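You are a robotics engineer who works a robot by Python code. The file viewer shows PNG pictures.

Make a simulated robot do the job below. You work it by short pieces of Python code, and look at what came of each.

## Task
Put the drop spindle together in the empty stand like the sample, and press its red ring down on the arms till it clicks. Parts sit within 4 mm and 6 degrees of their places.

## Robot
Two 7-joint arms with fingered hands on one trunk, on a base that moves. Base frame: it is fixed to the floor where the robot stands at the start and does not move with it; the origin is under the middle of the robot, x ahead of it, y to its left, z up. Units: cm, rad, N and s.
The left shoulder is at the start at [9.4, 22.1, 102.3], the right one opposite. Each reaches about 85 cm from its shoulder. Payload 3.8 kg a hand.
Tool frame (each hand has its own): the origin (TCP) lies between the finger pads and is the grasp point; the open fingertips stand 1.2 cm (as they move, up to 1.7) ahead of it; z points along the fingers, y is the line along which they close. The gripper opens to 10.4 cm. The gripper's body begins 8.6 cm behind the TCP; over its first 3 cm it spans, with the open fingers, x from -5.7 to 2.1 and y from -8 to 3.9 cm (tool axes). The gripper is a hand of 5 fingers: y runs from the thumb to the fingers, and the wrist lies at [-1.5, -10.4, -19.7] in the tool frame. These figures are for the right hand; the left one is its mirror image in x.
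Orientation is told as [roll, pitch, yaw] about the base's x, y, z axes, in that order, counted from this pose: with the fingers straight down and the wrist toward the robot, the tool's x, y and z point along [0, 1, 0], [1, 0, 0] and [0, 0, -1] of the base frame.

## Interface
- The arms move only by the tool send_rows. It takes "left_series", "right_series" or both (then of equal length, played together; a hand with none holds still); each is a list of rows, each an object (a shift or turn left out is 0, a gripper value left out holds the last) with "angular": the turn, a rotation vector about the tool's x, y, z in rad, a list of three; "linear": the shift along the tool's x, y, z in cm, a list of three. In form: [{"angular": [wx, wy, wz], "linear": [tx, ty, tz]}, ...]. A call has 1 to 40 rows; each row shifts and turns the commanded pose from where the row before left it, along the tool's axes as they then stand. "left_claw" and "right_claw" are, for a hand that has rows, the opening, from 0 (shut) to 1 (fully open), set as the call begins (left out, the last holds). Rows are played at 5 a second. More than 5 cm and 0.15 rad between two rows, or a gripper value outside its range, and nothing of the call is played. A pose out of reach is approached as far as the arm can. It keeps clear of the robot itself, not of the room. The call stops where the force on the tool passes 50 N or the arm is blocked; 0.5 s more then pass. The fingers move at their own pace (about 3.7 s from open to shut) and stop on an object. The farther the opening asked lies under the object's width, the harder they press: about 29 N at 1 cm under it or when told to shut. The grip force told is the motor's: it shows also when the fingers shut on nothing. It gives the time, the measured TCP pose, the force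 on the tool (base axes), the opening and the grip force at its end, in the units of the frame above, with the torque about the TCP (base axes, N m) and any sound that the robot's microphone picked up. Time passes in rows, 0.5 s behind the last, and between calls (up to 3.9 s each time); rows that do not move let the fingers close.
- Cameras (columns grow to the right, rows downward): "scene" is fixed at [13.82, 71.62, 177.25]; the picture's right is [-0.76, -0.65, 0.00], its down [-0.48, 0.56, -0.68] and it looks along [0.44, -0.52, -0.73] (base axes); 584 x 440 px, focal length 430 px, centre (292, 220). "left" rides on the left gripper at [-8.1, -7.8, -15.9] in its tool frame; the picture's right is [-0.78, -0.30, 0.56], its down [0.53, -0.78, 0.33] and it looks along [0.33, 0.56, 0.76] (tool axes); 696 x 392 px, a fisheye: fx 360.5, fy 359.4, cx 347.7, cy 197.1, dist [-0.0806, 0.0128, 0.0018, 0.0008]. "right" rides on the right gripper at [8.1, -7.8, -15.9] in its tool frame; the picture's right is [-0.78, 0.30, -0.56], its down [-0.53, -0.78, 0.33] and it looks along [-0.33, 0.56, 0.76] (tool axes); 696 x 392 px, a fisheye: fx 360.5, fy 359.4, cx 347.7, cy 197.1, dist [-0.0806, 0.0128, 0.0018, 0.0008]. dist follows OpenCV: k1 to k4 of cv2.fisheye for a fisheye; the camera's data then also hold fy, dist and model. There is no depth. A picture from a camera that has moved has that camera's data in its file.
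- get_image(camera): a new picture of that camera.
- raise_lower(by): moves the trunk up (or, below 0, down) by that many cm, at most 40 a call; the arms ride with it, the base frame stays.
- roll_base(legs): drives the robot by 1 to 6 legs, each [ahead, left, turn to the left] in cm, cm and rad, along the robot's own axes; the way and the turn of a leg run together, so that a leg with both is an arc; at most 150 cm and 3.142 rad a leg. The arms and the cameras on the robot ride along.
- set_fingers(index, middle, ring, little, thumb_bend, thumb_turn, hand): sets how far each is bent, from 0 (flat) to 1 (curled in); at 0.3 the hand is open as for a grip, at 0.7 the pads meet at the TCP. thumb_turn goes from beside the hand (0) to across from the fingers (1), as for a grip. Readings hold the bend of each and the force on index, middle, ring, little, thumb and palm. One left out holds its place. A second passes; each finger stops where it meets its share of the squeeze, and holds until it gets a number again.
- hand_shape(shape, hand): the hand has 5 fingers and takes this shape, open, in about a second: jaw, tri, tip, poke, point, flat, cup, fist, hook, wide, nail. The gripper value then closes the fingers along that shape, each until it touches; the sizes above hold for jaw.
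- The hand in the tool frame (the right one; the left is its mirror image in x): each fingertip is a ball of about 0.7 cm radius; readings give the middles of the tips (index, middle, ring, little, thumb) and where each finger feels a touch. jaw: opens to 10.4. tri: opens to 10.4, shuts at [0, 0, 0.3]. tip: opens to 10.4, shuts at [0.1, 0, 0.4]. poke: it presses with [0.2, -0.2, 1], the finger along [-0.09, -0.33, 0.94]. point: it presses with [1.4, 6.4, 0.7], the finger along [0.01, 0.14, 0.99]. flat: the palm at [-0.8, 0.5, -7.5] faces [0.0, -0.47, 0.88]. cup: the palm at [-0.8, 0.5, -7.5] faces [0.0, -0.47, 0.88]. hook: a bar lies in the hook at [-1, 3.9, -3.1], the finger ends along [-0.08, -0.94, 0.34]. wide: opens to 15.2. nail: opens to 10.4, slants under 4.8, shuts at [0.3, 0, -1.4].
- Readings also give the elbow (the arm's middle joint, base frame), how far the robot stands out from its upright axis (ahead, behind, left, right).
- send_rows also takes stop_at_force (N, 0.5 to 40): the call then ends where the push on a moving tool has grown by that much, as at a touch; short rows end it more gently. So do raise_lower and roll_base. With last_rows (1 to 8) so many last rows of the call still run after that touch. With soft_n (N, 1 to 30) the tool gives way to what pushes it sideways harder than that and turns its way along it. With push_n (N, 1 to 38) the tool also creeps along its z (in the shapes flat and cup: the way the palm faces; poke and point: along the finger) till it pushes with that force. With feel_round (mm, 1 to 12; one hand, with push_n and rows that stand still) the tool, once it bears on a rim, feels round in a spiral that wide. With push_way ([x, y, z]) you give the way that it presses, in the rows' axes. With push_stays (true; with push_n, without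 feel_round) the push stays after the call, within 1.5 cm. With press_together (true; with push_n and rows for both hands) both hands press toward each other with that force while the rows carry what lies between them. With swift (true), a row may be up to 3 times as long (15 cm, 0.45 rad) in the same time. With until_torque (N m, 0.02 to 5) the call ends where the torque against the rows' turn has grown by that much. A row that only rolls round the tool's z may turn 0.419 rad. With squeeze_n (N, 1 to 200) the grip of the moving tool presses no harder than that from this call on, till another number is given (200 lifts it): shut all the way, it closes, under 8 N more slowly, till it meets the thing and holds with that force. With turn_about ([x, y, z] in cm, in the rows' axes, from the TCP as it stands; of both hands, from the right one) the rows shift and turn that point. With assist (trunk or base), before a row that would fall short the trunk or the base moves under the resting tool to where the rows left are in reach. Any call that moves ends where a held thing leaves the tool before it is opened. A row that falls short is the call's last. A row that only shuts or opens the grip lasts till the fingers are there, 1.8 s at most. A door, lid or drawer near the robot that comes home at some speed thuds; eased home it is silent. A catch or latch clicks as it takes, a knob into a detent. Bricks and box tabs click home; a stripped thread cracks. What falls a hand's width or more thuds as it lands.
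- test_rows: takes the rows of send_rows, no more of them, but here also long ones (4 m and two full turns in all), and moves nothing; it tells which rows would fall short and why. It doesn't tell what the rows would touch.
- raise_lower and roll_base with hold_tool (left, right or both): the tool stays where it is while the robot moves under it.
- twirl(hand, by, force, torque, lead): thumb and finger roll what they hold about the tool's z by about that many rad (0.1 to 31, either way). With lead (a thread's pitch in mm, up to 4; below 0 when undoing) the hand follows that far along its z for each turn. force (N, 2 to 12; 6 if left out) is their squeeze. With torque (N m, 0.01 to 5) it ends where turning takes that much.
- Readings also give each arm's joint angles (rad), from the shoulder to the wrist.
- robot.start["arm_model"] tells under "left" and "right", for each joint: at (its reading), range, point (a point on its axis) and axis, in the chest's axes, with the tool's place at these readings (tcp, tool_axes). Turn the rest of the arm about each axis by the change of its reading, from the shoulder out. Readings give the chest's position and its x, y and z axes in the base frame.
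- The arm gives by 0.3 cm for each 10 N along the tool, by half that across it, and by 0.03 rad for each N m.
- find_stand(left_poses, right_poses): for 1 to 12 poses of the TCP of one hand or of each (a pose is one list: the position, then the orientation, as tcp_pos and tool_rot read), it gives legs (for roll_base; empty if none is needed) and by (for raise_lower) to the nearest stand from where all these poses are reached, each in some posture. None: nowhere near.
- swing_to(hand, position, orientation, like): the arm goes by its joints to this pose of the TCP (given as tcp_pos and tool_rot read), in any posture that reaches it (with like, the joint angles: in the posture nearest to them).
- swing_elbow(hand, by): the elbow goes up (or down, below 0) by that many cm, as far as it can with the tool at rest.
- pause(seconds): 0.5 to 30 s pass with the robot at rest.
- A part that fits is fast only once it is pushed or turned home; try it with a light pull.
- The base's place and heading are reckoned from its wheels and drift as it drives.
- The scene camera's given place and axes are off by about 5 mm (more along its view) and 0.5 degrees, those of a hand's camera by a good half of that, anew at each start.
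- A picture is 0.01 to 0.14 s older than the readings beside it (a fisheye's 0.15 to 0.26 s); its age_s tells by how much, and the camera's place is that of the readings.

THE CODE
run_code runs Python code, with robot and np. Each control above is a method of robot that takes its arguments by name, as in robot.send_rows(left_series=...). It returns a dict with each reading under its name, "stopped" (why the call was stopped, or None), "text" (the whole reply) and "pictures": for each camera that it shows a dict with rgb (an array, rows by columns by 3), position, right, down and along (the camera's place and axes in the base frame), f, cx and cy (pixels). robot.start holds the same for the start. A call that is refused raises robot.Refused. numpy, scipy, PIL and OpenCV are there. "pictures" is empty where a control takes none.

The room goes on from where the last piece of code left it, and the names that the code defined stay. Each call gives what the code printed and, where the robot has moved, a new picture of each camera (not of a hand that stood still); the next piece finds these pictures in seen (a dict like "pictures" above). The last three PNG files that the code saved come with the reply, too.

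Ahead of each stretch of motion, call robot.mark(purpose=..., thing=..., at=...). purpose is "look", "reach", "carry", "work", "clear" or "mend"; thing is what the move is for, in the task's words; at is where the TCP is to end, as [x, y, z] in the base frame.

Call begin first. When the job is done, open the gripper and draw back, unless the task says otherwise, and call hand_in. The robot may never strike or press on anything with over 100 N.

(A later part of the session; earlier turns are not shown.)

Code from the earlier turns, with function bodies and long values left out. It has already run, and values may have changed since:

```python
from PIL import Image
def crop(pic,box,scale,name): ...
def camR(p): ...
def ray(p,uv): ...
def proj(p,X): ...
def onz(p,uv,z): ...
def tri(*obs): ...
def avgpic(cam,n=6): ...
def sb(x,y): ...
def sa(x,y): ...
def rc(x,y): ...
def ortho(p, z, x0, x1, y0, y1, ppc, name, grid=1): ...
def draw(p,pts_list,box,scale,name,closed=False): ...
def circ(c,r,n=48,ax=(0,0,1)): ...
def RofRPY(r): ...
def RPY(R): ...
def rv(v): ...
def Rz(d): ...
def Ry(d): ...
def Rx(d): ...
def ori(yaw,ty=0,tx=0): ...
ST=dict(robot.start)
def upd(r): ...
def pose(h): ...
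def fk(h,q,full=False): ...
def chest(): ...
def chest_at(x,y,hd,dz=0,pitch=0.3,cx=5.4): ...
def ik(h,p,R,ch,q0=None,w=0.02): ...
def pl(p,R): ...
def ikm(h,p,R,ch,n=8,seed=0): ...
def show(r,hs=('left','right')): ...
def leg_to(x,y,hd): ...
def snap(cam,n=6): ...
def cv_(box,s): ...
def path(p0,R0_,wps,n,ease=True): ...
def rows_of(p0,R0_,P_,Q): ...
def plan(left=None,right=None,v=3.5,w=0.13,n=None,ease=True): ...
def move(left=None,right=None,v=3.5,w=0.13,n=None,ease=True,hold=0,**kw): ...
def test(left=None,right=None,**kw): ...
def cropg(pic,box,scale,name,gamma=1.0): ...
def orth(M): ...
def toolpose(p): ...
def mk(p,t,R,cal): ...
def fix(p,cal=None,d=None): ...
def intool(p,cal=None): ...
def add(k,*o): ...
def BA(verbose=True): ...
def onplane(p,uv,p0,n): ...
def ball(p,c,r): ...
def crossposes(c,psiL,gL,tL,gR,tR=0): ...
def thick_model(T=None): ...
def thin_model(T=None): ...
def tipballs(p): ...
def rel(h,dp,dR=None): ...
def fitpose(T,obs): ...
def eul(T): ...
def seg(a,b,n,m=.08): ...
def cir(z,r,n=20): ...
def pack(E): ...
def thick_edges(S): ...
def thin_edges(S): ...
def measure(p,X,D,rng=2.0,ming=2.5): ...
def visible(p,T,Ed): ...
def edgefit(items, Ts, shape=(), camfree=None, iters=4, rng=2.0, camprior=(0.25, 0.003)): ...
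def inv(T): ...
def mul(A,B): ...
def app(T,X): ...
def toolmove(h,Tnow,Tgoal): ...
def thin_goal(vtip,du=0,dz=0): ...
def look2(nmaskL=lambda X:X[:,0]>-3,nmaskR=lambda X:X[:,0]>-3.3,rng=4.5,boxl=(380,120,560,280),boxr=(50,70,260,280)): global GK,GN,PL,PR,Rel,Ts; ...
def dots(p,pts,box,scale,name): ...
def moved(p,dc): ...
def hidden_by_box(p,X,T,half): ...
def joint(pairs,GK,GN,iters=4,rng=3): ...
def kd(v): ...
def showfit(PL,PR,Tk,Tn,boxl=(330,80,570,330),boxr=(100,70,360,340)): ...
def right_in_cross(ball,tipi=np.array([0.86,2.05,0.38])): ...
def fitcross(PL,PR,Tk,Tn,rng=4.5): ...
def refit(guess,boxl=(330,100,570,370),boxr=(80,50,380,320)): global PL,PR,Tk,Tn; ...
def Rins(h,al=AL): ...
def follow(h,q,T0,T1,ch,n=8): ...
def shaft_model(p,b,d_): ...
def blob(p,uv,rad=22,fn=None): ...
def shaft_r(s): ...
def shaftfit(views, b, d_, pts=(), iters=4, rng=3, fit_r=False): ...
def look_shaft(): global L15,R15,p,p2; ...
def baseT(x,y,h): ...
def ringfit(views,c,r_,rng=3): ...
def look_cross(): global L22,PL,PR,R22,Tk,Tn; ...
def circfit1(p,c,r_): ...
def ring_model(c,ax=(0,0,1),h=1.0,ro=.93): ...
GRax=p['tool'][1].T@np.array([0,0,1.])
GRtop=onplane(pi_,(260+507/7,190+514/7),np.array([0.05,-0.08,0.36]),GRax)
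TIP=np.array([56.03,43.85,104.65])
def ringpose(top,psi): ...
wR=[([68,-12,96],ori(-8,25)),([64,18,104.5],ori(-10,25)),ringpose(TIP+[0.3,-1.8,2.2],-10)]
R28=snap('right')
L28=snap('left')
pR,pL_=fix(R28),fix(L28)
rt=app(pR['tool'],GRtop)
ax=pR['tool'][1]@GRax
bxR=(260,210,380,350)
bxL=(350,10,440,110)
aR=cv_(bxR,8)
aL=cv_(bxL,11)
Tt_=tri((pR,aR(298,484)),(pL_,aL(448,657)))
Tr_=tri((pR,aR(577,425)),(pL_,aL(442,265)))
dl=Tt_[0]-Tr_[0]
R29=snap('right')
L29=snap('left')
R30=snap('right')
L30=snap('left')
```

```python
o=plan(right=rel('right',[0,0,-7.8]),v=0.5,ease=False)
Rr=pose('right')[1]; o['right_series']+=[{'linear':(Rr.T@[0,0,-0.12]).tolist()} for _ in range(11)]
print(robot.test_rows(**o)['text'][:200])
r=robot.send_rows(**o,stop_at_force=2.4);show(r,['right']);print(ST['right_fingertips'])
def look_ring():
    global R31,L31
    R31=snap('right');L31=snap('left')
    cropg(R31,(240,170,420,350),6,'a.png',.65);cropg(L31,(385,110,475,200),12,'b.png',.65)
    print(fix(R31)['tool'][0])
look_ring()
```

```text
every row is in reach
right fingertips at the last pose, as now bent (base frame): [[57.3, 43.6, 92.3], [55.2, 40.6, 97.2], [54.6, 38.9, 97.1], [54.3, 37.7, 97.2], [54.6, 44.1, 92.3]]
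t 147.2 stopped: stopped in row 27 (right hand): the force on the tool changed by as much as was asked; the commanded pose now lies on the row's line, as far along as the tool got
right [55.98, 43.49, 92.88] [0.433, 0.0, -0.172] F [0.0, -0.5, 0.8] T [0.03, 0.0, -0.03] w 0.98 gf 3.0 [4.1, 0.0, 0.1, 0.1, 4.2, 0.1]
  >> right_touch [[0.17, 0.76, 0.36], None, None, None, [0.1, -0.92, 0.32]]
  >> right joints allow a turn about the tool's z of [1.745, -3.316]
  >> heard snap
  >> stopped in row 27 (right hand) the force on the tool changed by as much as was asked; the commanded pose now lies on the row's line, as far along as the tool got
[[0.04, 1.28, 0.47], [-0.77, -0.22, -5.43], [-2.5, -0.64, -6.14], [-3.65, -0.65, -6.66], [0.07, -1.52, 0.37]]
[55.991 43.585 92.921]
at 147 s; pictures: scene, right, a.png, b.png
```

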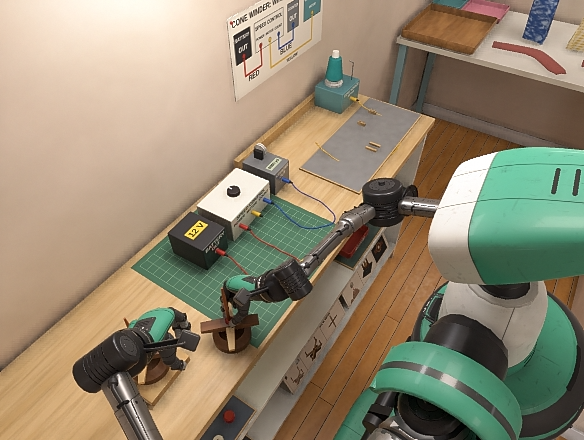

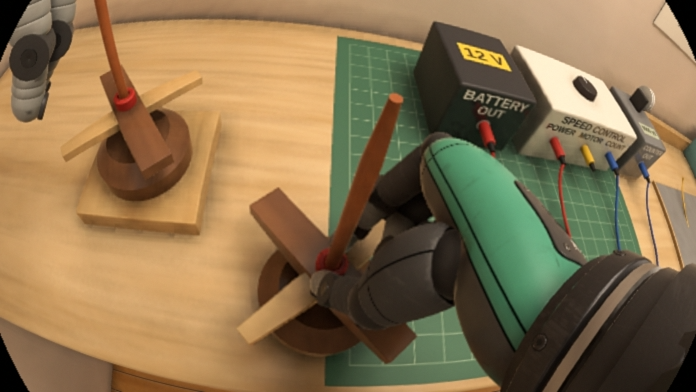

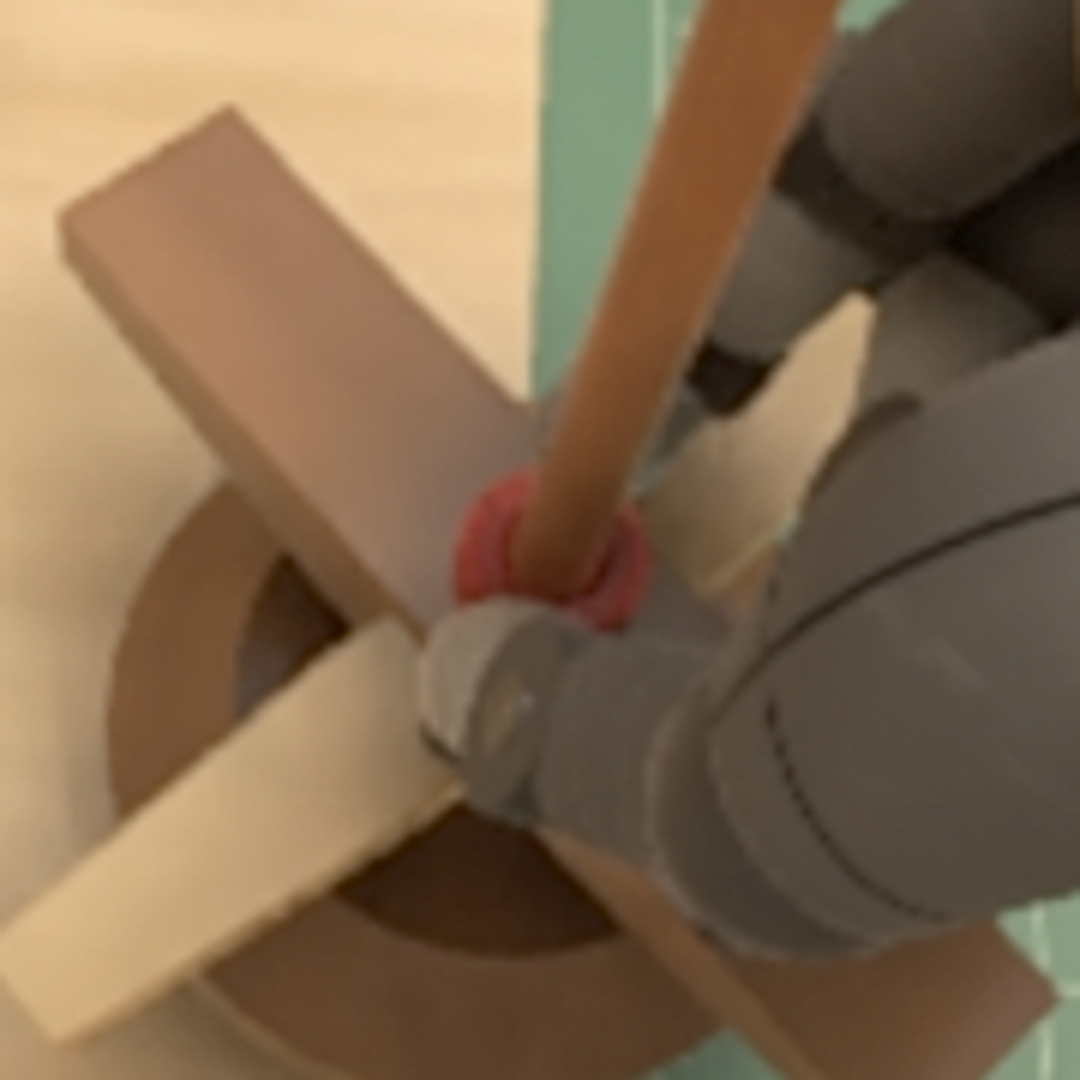

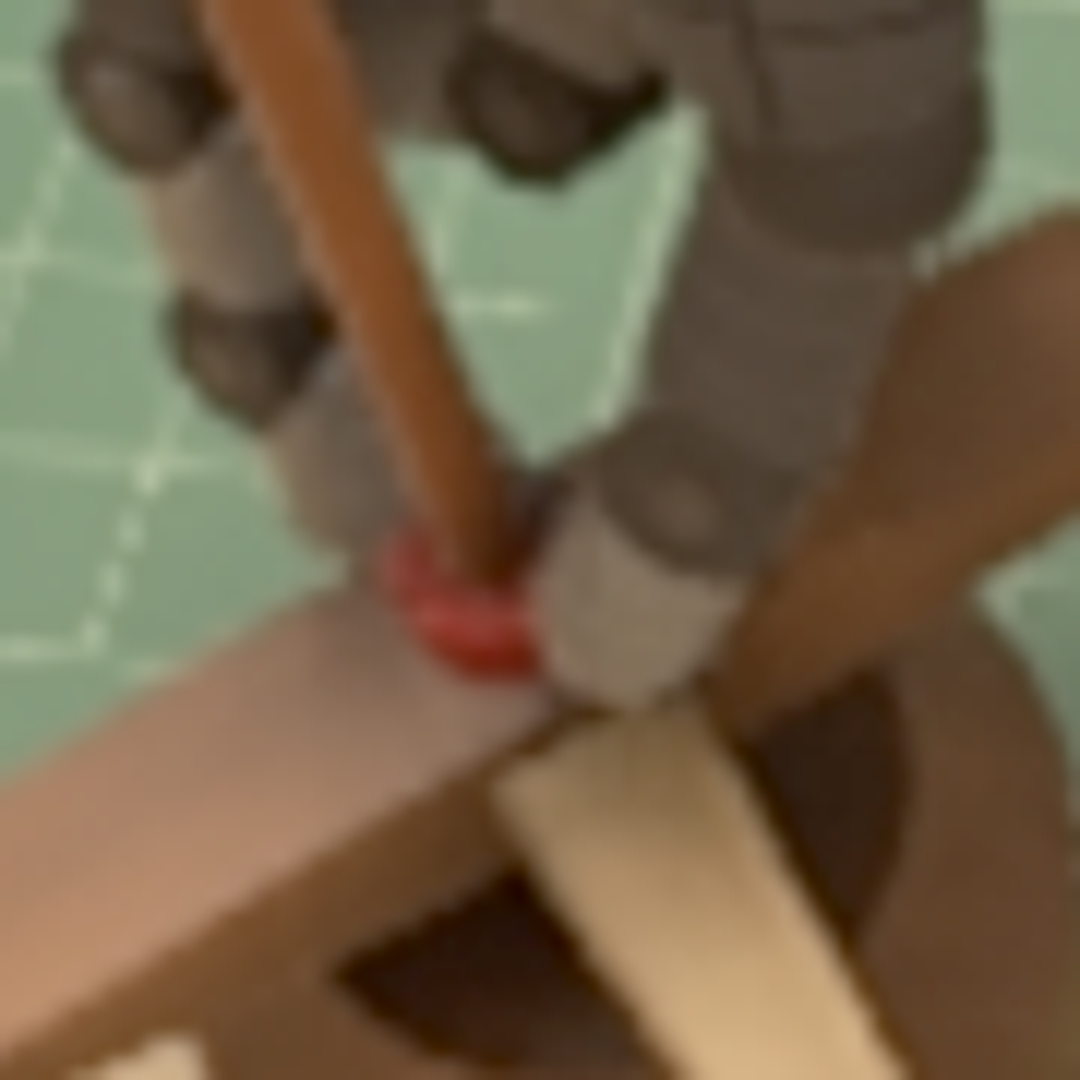

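```python
print([l for l in r['text'].split('\n') if 'heard' in l or 'snap' in l])
robot.mark(purpose='work',thing='press the red ring down on the arms',at=(pose('right')[0]-[0,0,.1]).tolist())
down=(pose('right')[1].T@[0,0,-1.]).tolist()
r=robot.send_rows(right_series=[{} for _ in range(5)],push_n=4.5,push_way=down);show(r,['right']);print(ST['right_fingertips'])
La=snap('left');Ra=snap('right');z0=pose('right')[0][2]
robot.mark(purpose='work',thing='light pull on the red ring to check that it holds',at=(pose('right')[0]+[0,0,.5]).tolist())
r=move(right=rel('right',[0,0,0.55]),v=0.14,ease=False,hold=2);print(ST['right_fingertips'])
Lb=snap('left');Rb=snap('right')
def side(ps,box,s,name): Image.fromarray(np.hstack([draw(q,[],box,s,None) for q in ps])).save(name)
side([La,Lb],(365,55,495,235),6,'a.png');side([Ra,Rb],(230,80,420,370),4,'b.png')
df=np.clip(np.abs(La['rgb'].astype(int)-Lb['rgb'])*4,0,255).astype(np.uint8);crop(df,(365,55,495,235),5,'c.png')
```

```text
['heard: snap']
t 148.7 stopped: None
right [55.97, 43.61, 92.82] [0.435, -0.003, -0.173] F [-0.7, -0.4, 4.2] T [-0.02, 0.0, -0.03] w 1.04 gf 3.8 [4.8, 0.0, 0.1, 0.1, 5.1, 0.1]
  >> left_mean force [-0.02, 0.13, 0.01]
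  >> right_mean force [-0.29, -0.33, 3.22]
  >> right_touch [[0.04, 0.75, 0.41], None, None, None, [0.11, -0.9, 0.34]]
  >> right joints allow a turn about the tool's z of [1.745, -3.316]
[[0.04, 1.28, 0.47], [-0.82, -0.34, -5.49], [-2.54, -0.61, -6.18], [-3.58, -0.74, -6.79], [0.14, -1.5, 0.35]]
t 150.0 stopped: None
right [55.96, 43.45, 92.89] [0.433, 0.0, -0.175] F [0.1, -0.6, -0.7] T [0.02, 0.01, 0.01] w 1.0 gf 3.2 [3.4, 0.1, 0.0, 0.1, 3.3, 0.0]
  >> left_mean force [0.01, -0.39, 0.06]
  >> right_mean force [0.15, 0.05, -0.74]
  >> right_touch [[0.11, 0.82, 0.56], None, None, None, [0.03, -0.75, 0.32]]
  >> right joints allow a turn about the tool's z of [1.745, -3.316]
[[0.06, 1.39, 0.54], [-0.79, -0.3, -5.45], [-2.53, -0.65, -6.09], [-3.69, -0.68, -6.72], [0.11, -1.49, 0.34]]
at 150 s; pictures: scene, a.png, b.png, c.png
```

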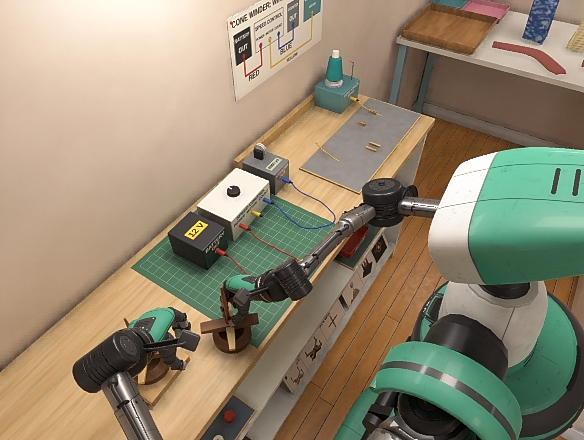

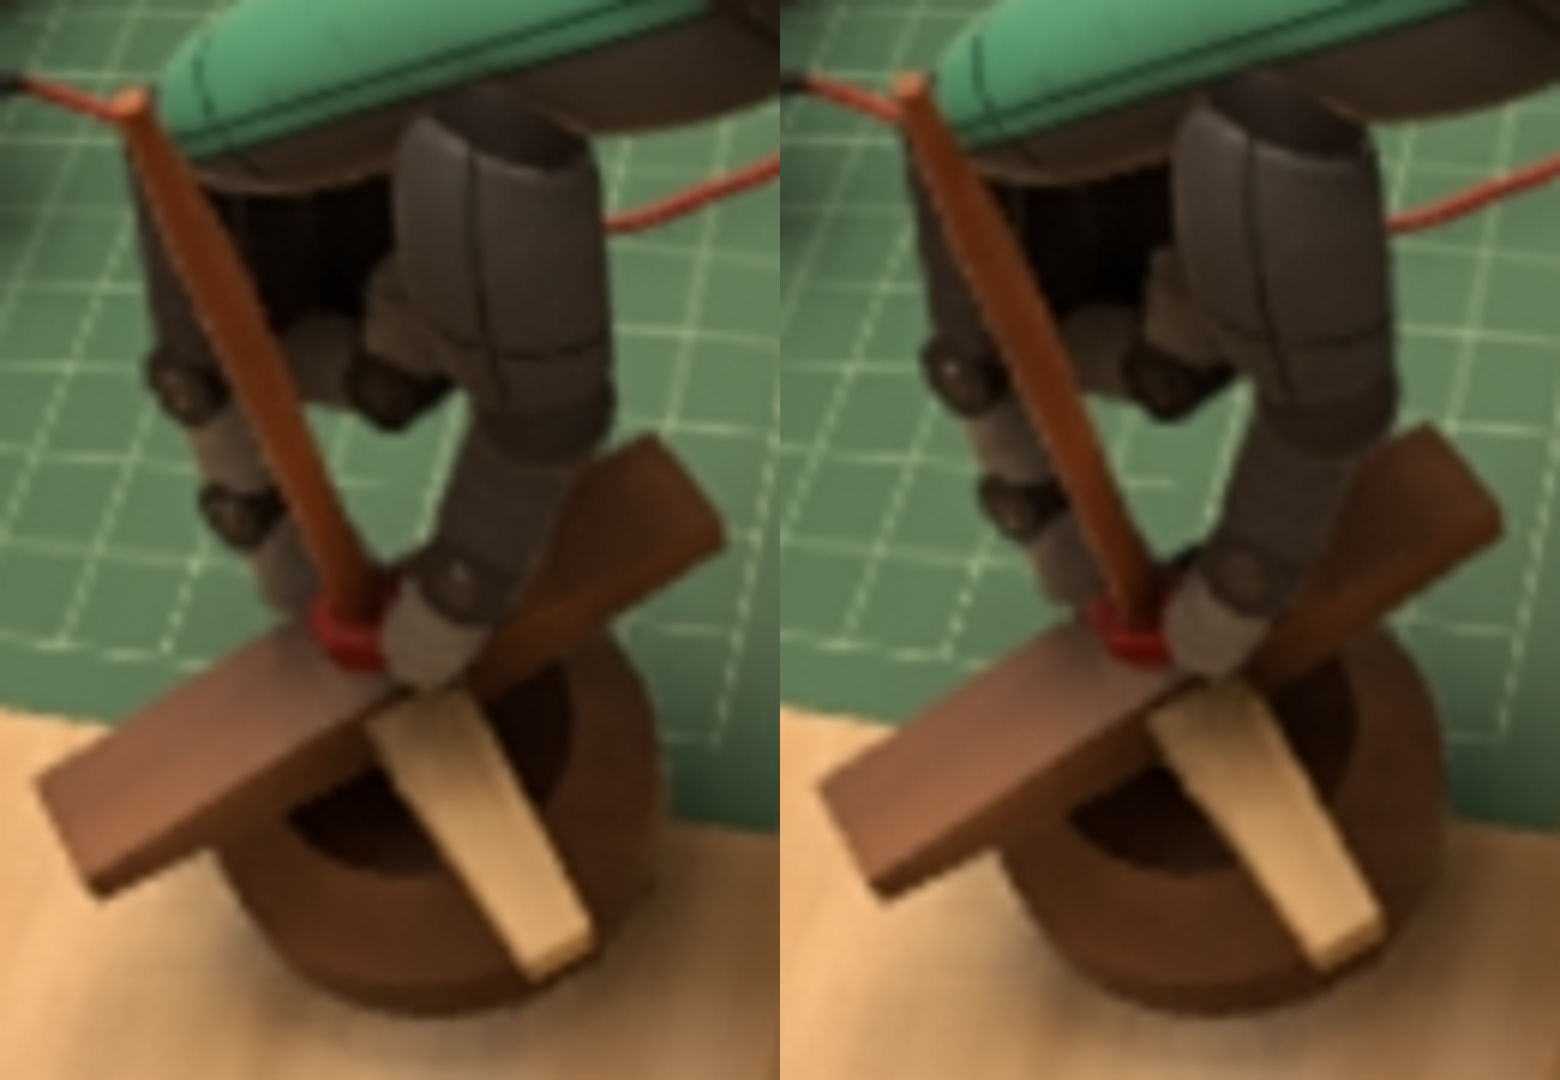

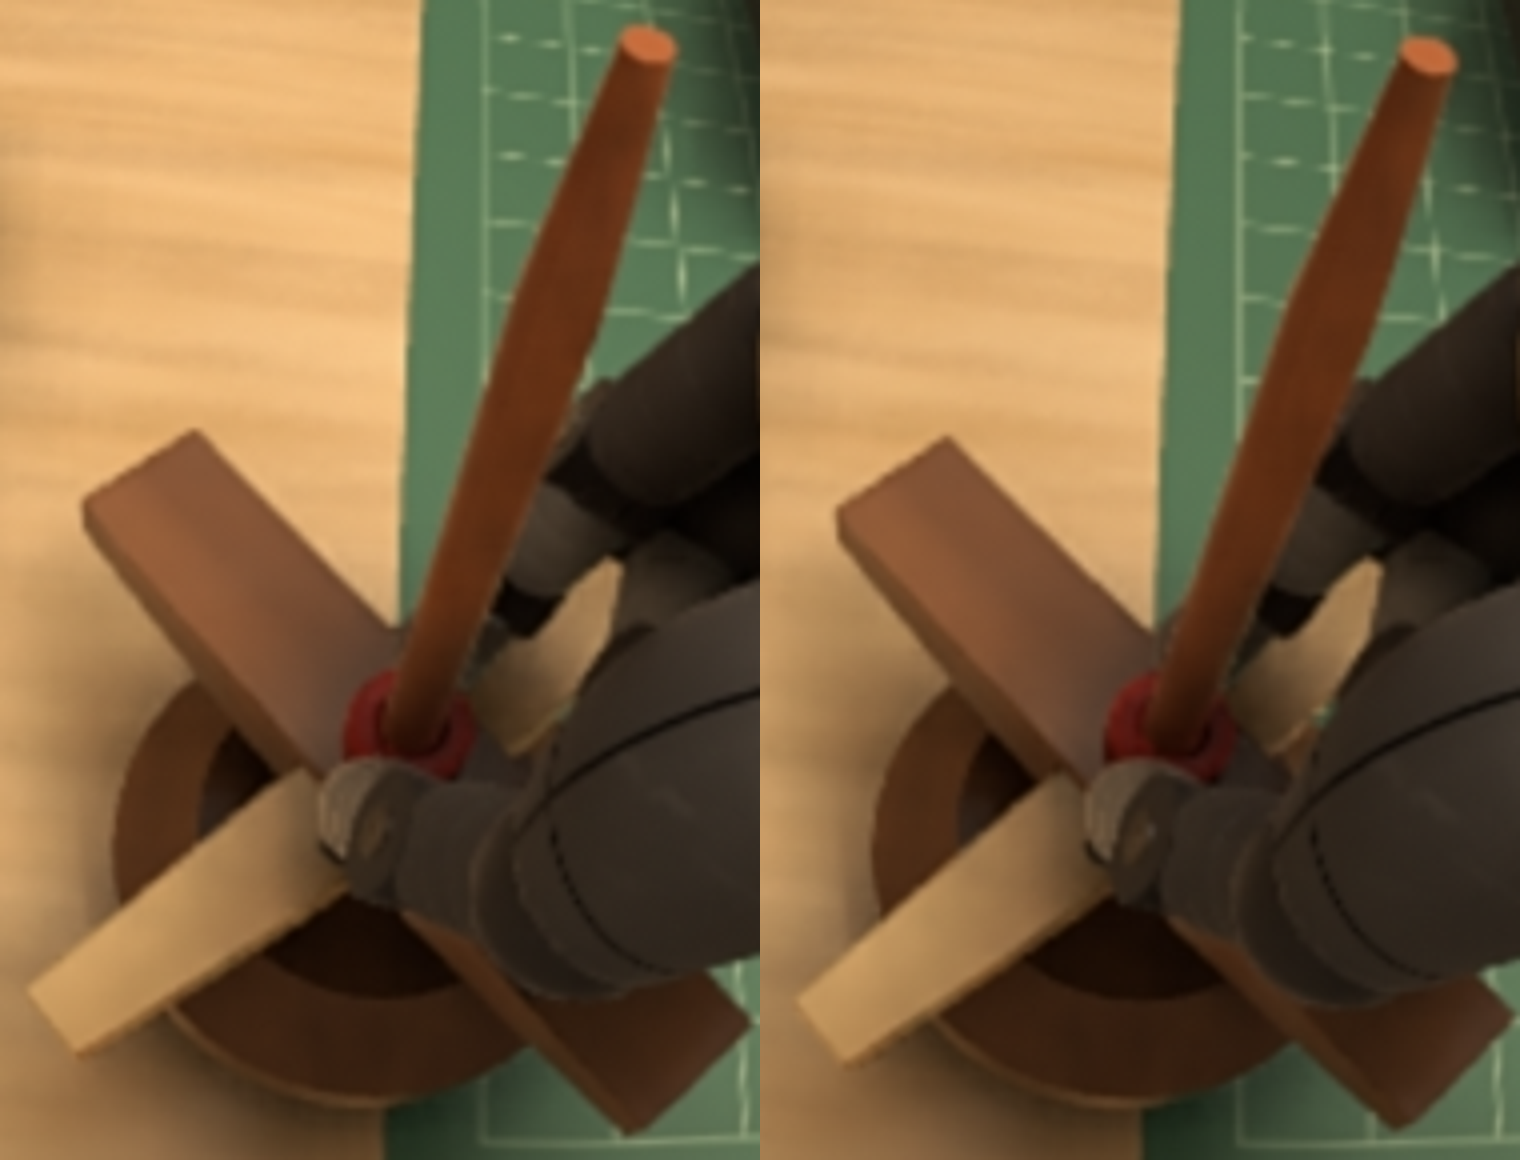

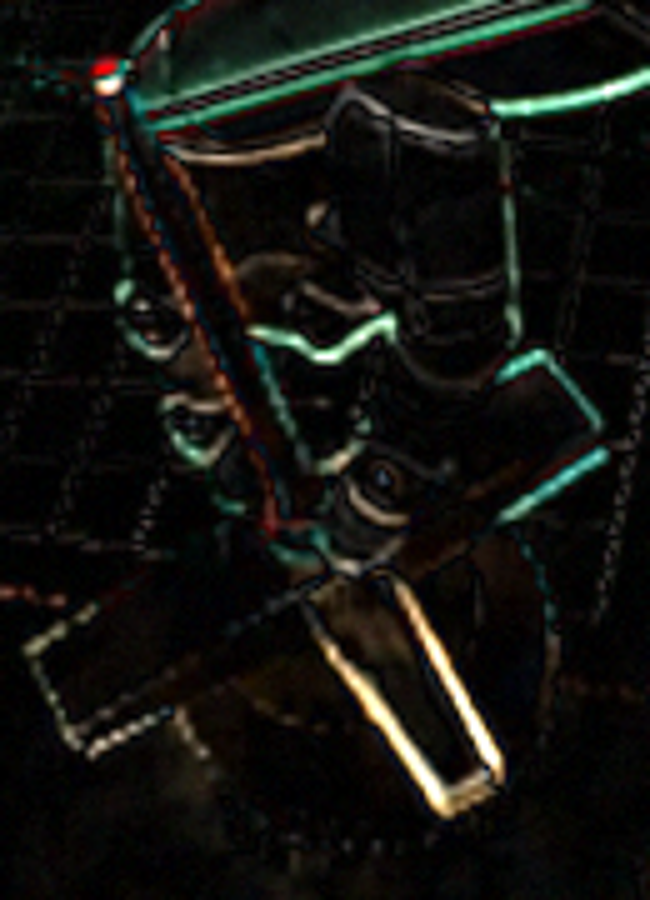

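```python
r=move(right=rel('right',[0,0,0.35]),v=0.12,ease=False,hold=4);print(ST['right_fingertips'])
Lc=snap('left');Rc=snap('right')
side([La,Lc],(365,55,495,235),6,'a.png');side([Ra,Rc],(230,80,420,370),4,'b.png')
```

```text
t 151.5 stopped: None
right [55.95, 43.63, 93.32] [0.433, -0.001, -0.173] F [0.6, 0.5, -0.7] T [-0.02, 0.03, -0.01] w 1.02 gf 2.9 [3.6, 0.1, 0.1, 0.0, 3.4, 0.0]
  >> left_mean force [0.11, 0.14, -0.1]
  >> right_mean force [0.15, 0.09, -0.5]
  >> right_touch [[0.11, 0.74, 0.44], None, None, None, [-0.03, -0.86, 0.35]]
  >> right joints allow a turn about the tool's z of [1.571, -1.396]
[[-0.01, 1.29, 0.36], [-0.76, -0.37, -5.26], [-2.53, -0.65, -6.09], [-3.69, -0.68, -6.72], [0.08, -1.53, 0.29]]
at 152 s; pictures: scene, right, a.png, b.png
```

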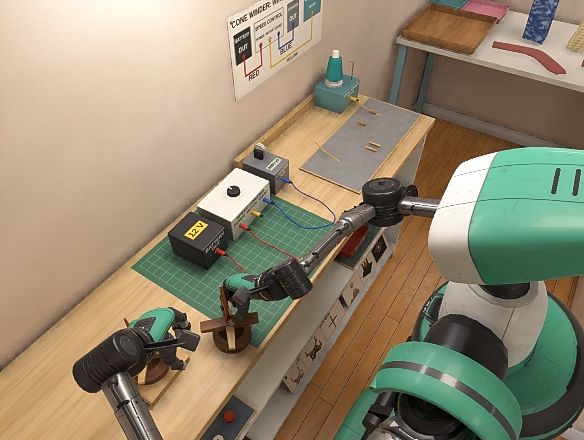

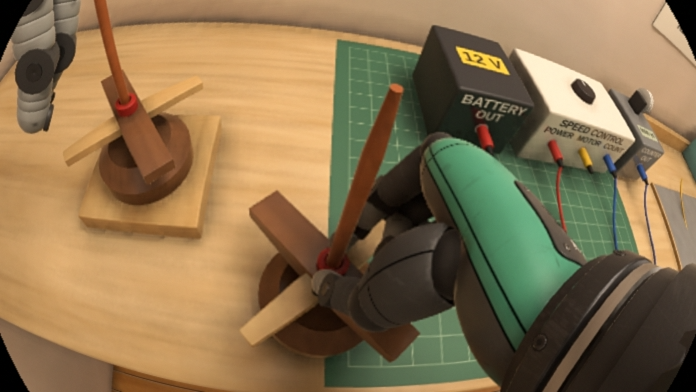

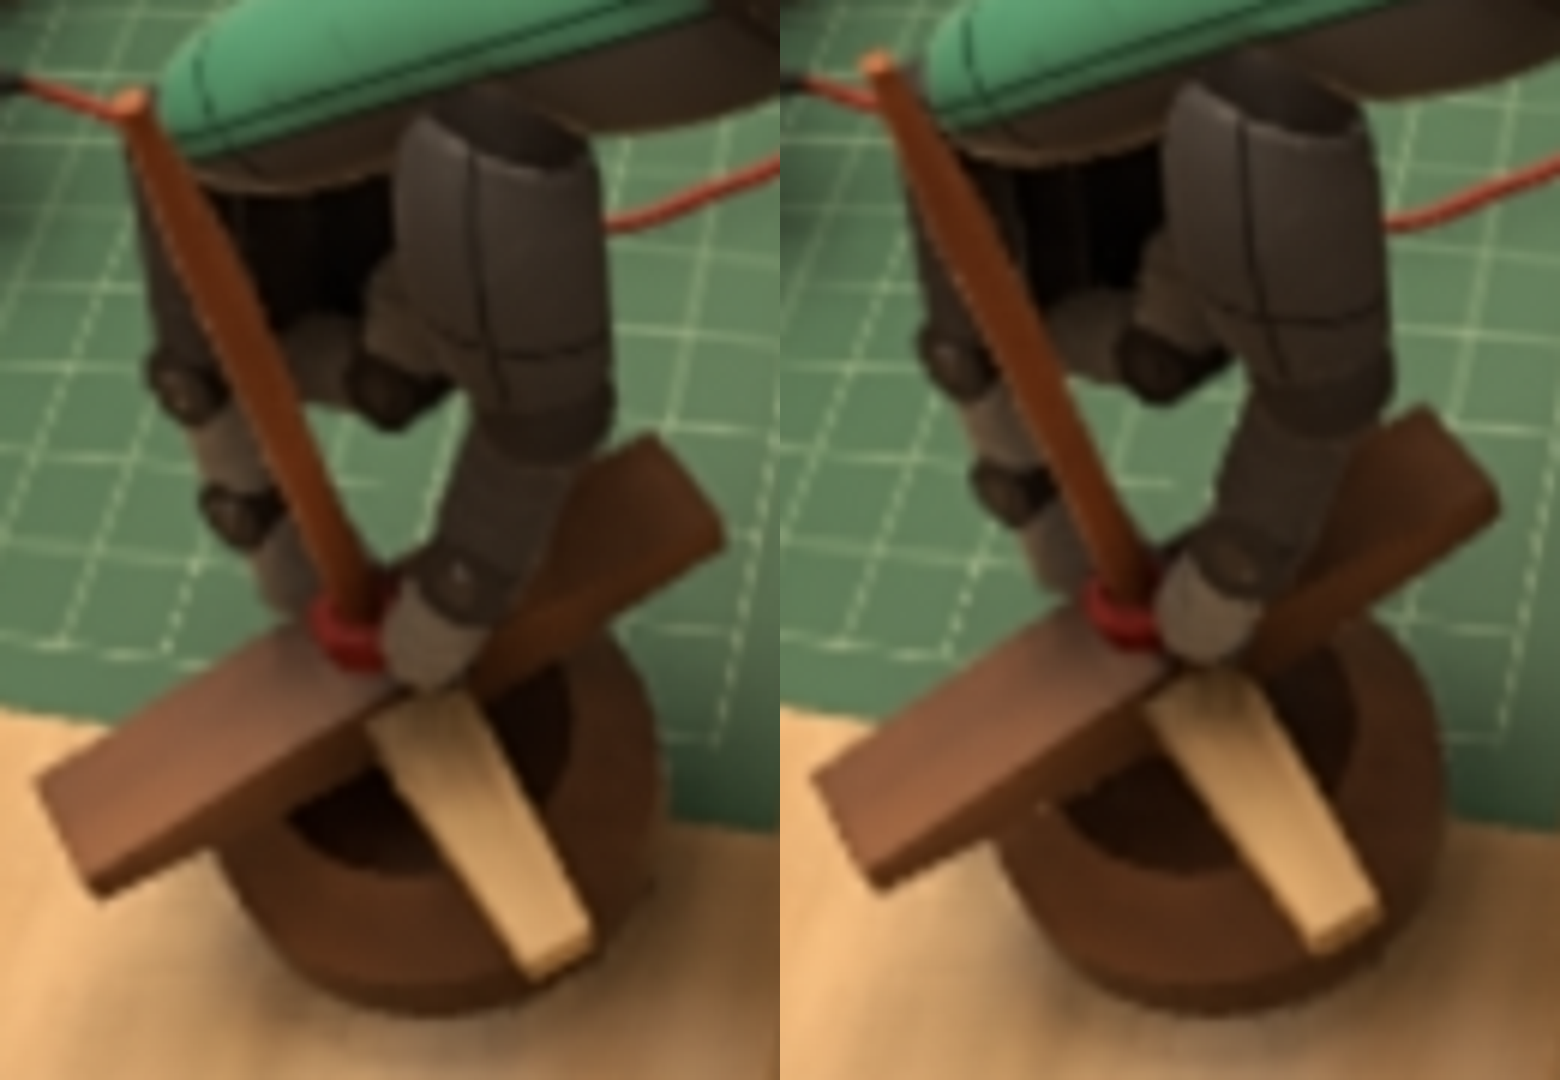

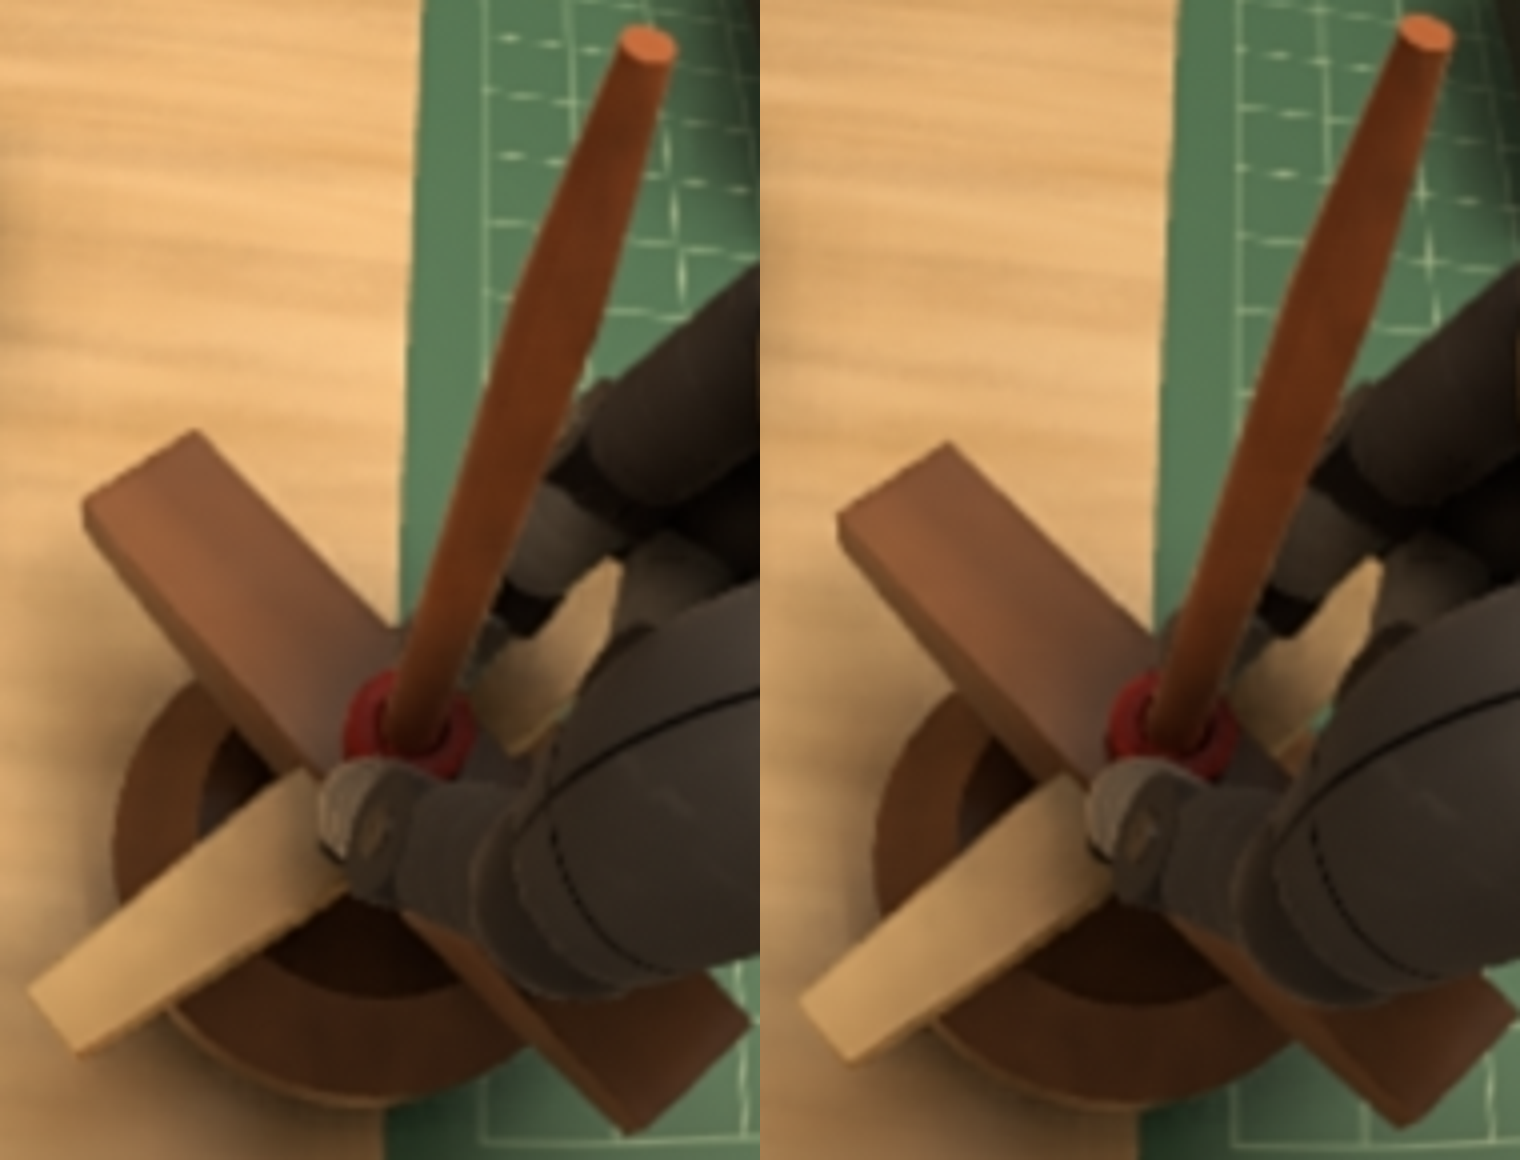

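```python
robot.mark(purpose='work',thing='seat the spindle in the stand again',at=(pose('right')[0]-[0,0,.5]).tolist())
r=move(right=rel('right',[0,0,-0.75]),v=0.11,ease=False,stop_at_force=2.0)
p0,R0_=pose('right'); away=Rz(-10)@np.array([0,-1.,0])
gR=(p0+away*16+[-2,0,10],ori(-5,20))
robot.mark(purpose='clear',thing='the finished drop spindle',at=gR[0].tolist())
o=plan(right=[(p0+away*1.8+[0,0,2.2],R0_),gR],left=rel('left',[-6,2,1]),v=2.2,w=.1)
for k in o: o[k]=[{} for _ in range(5)]+o[k]
r=robot.send_rows(**o,right_claw=0.4);show(r)
RF=snap('right');LF=snap('left');SF=snap('scene')
crop(SF,(90,275,280,420),7,'a.png')
pR,pL_=fix(RF),fix(LF)
for q,nm in ((pR,'b.png'),(pL_,'c.png')):
    u=proj(q,[56,43.85,93]).astype(int);print(u);cropg(q,(u[0]-80,u[1]-95,u[0]+80,u[1]+75),7,nm,.8)
```

```text
t 153.7 stopped: stopped in row 7 (right hand): the force on the tool changed by as much as was asked; the commanded pose now lies on the row's line, as far along as the tool got
right [55.98, 43.6, 92.89] [0.433, -0.001, -0.173] F [0.1, 0.2, 0.7] T [-0.03, 0.02, -0.01] w 1.05 gf 2.6 [3.8, 0.0, 0.0, 0.0, 4.1, 0.0]
  >> right_touch [[0.13, 0.76, 0.38], None, None, None, [0.2, -0.89, 0.25]]
  >> right joints allow a turn about the tool's z of [1.745, -3.316]
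  >> stopped in row 7 (right hand) the force on the tool changed by as much as was asked; the commanded pose now lies on the row's line, as far along as the tool got
t 158.8 stopped: None
left [45.61, 59.52, 106.5] [-0.215, -0.006, -0.731] F [0.9, 0.5, -0.3] T [-0.03, 0.02, -0.02] w 4.41 gf 0.1 [0.0, 0.1, 0.1, 0.0, 0.0, 0.0]
right [51.24, 27.87, 102.86] [0.352, 0.005, -0.086] F [0.1, -0.6, -0.2] T [0.0, 0.0, -0.02] w 4.11 gf 0.1 [0.0, 0.0, 0.1, 0.1, 0.0, 0.0]
  >> left joints allow a turn about the tool's z of [1.222, -1.745]
  >> right joints allow a turn about the tool's z of [1.222, -4.538]
[159 189]
[384 132]
at 159 s; pictures: scene, right, left, a.png, b.png, c.png
```

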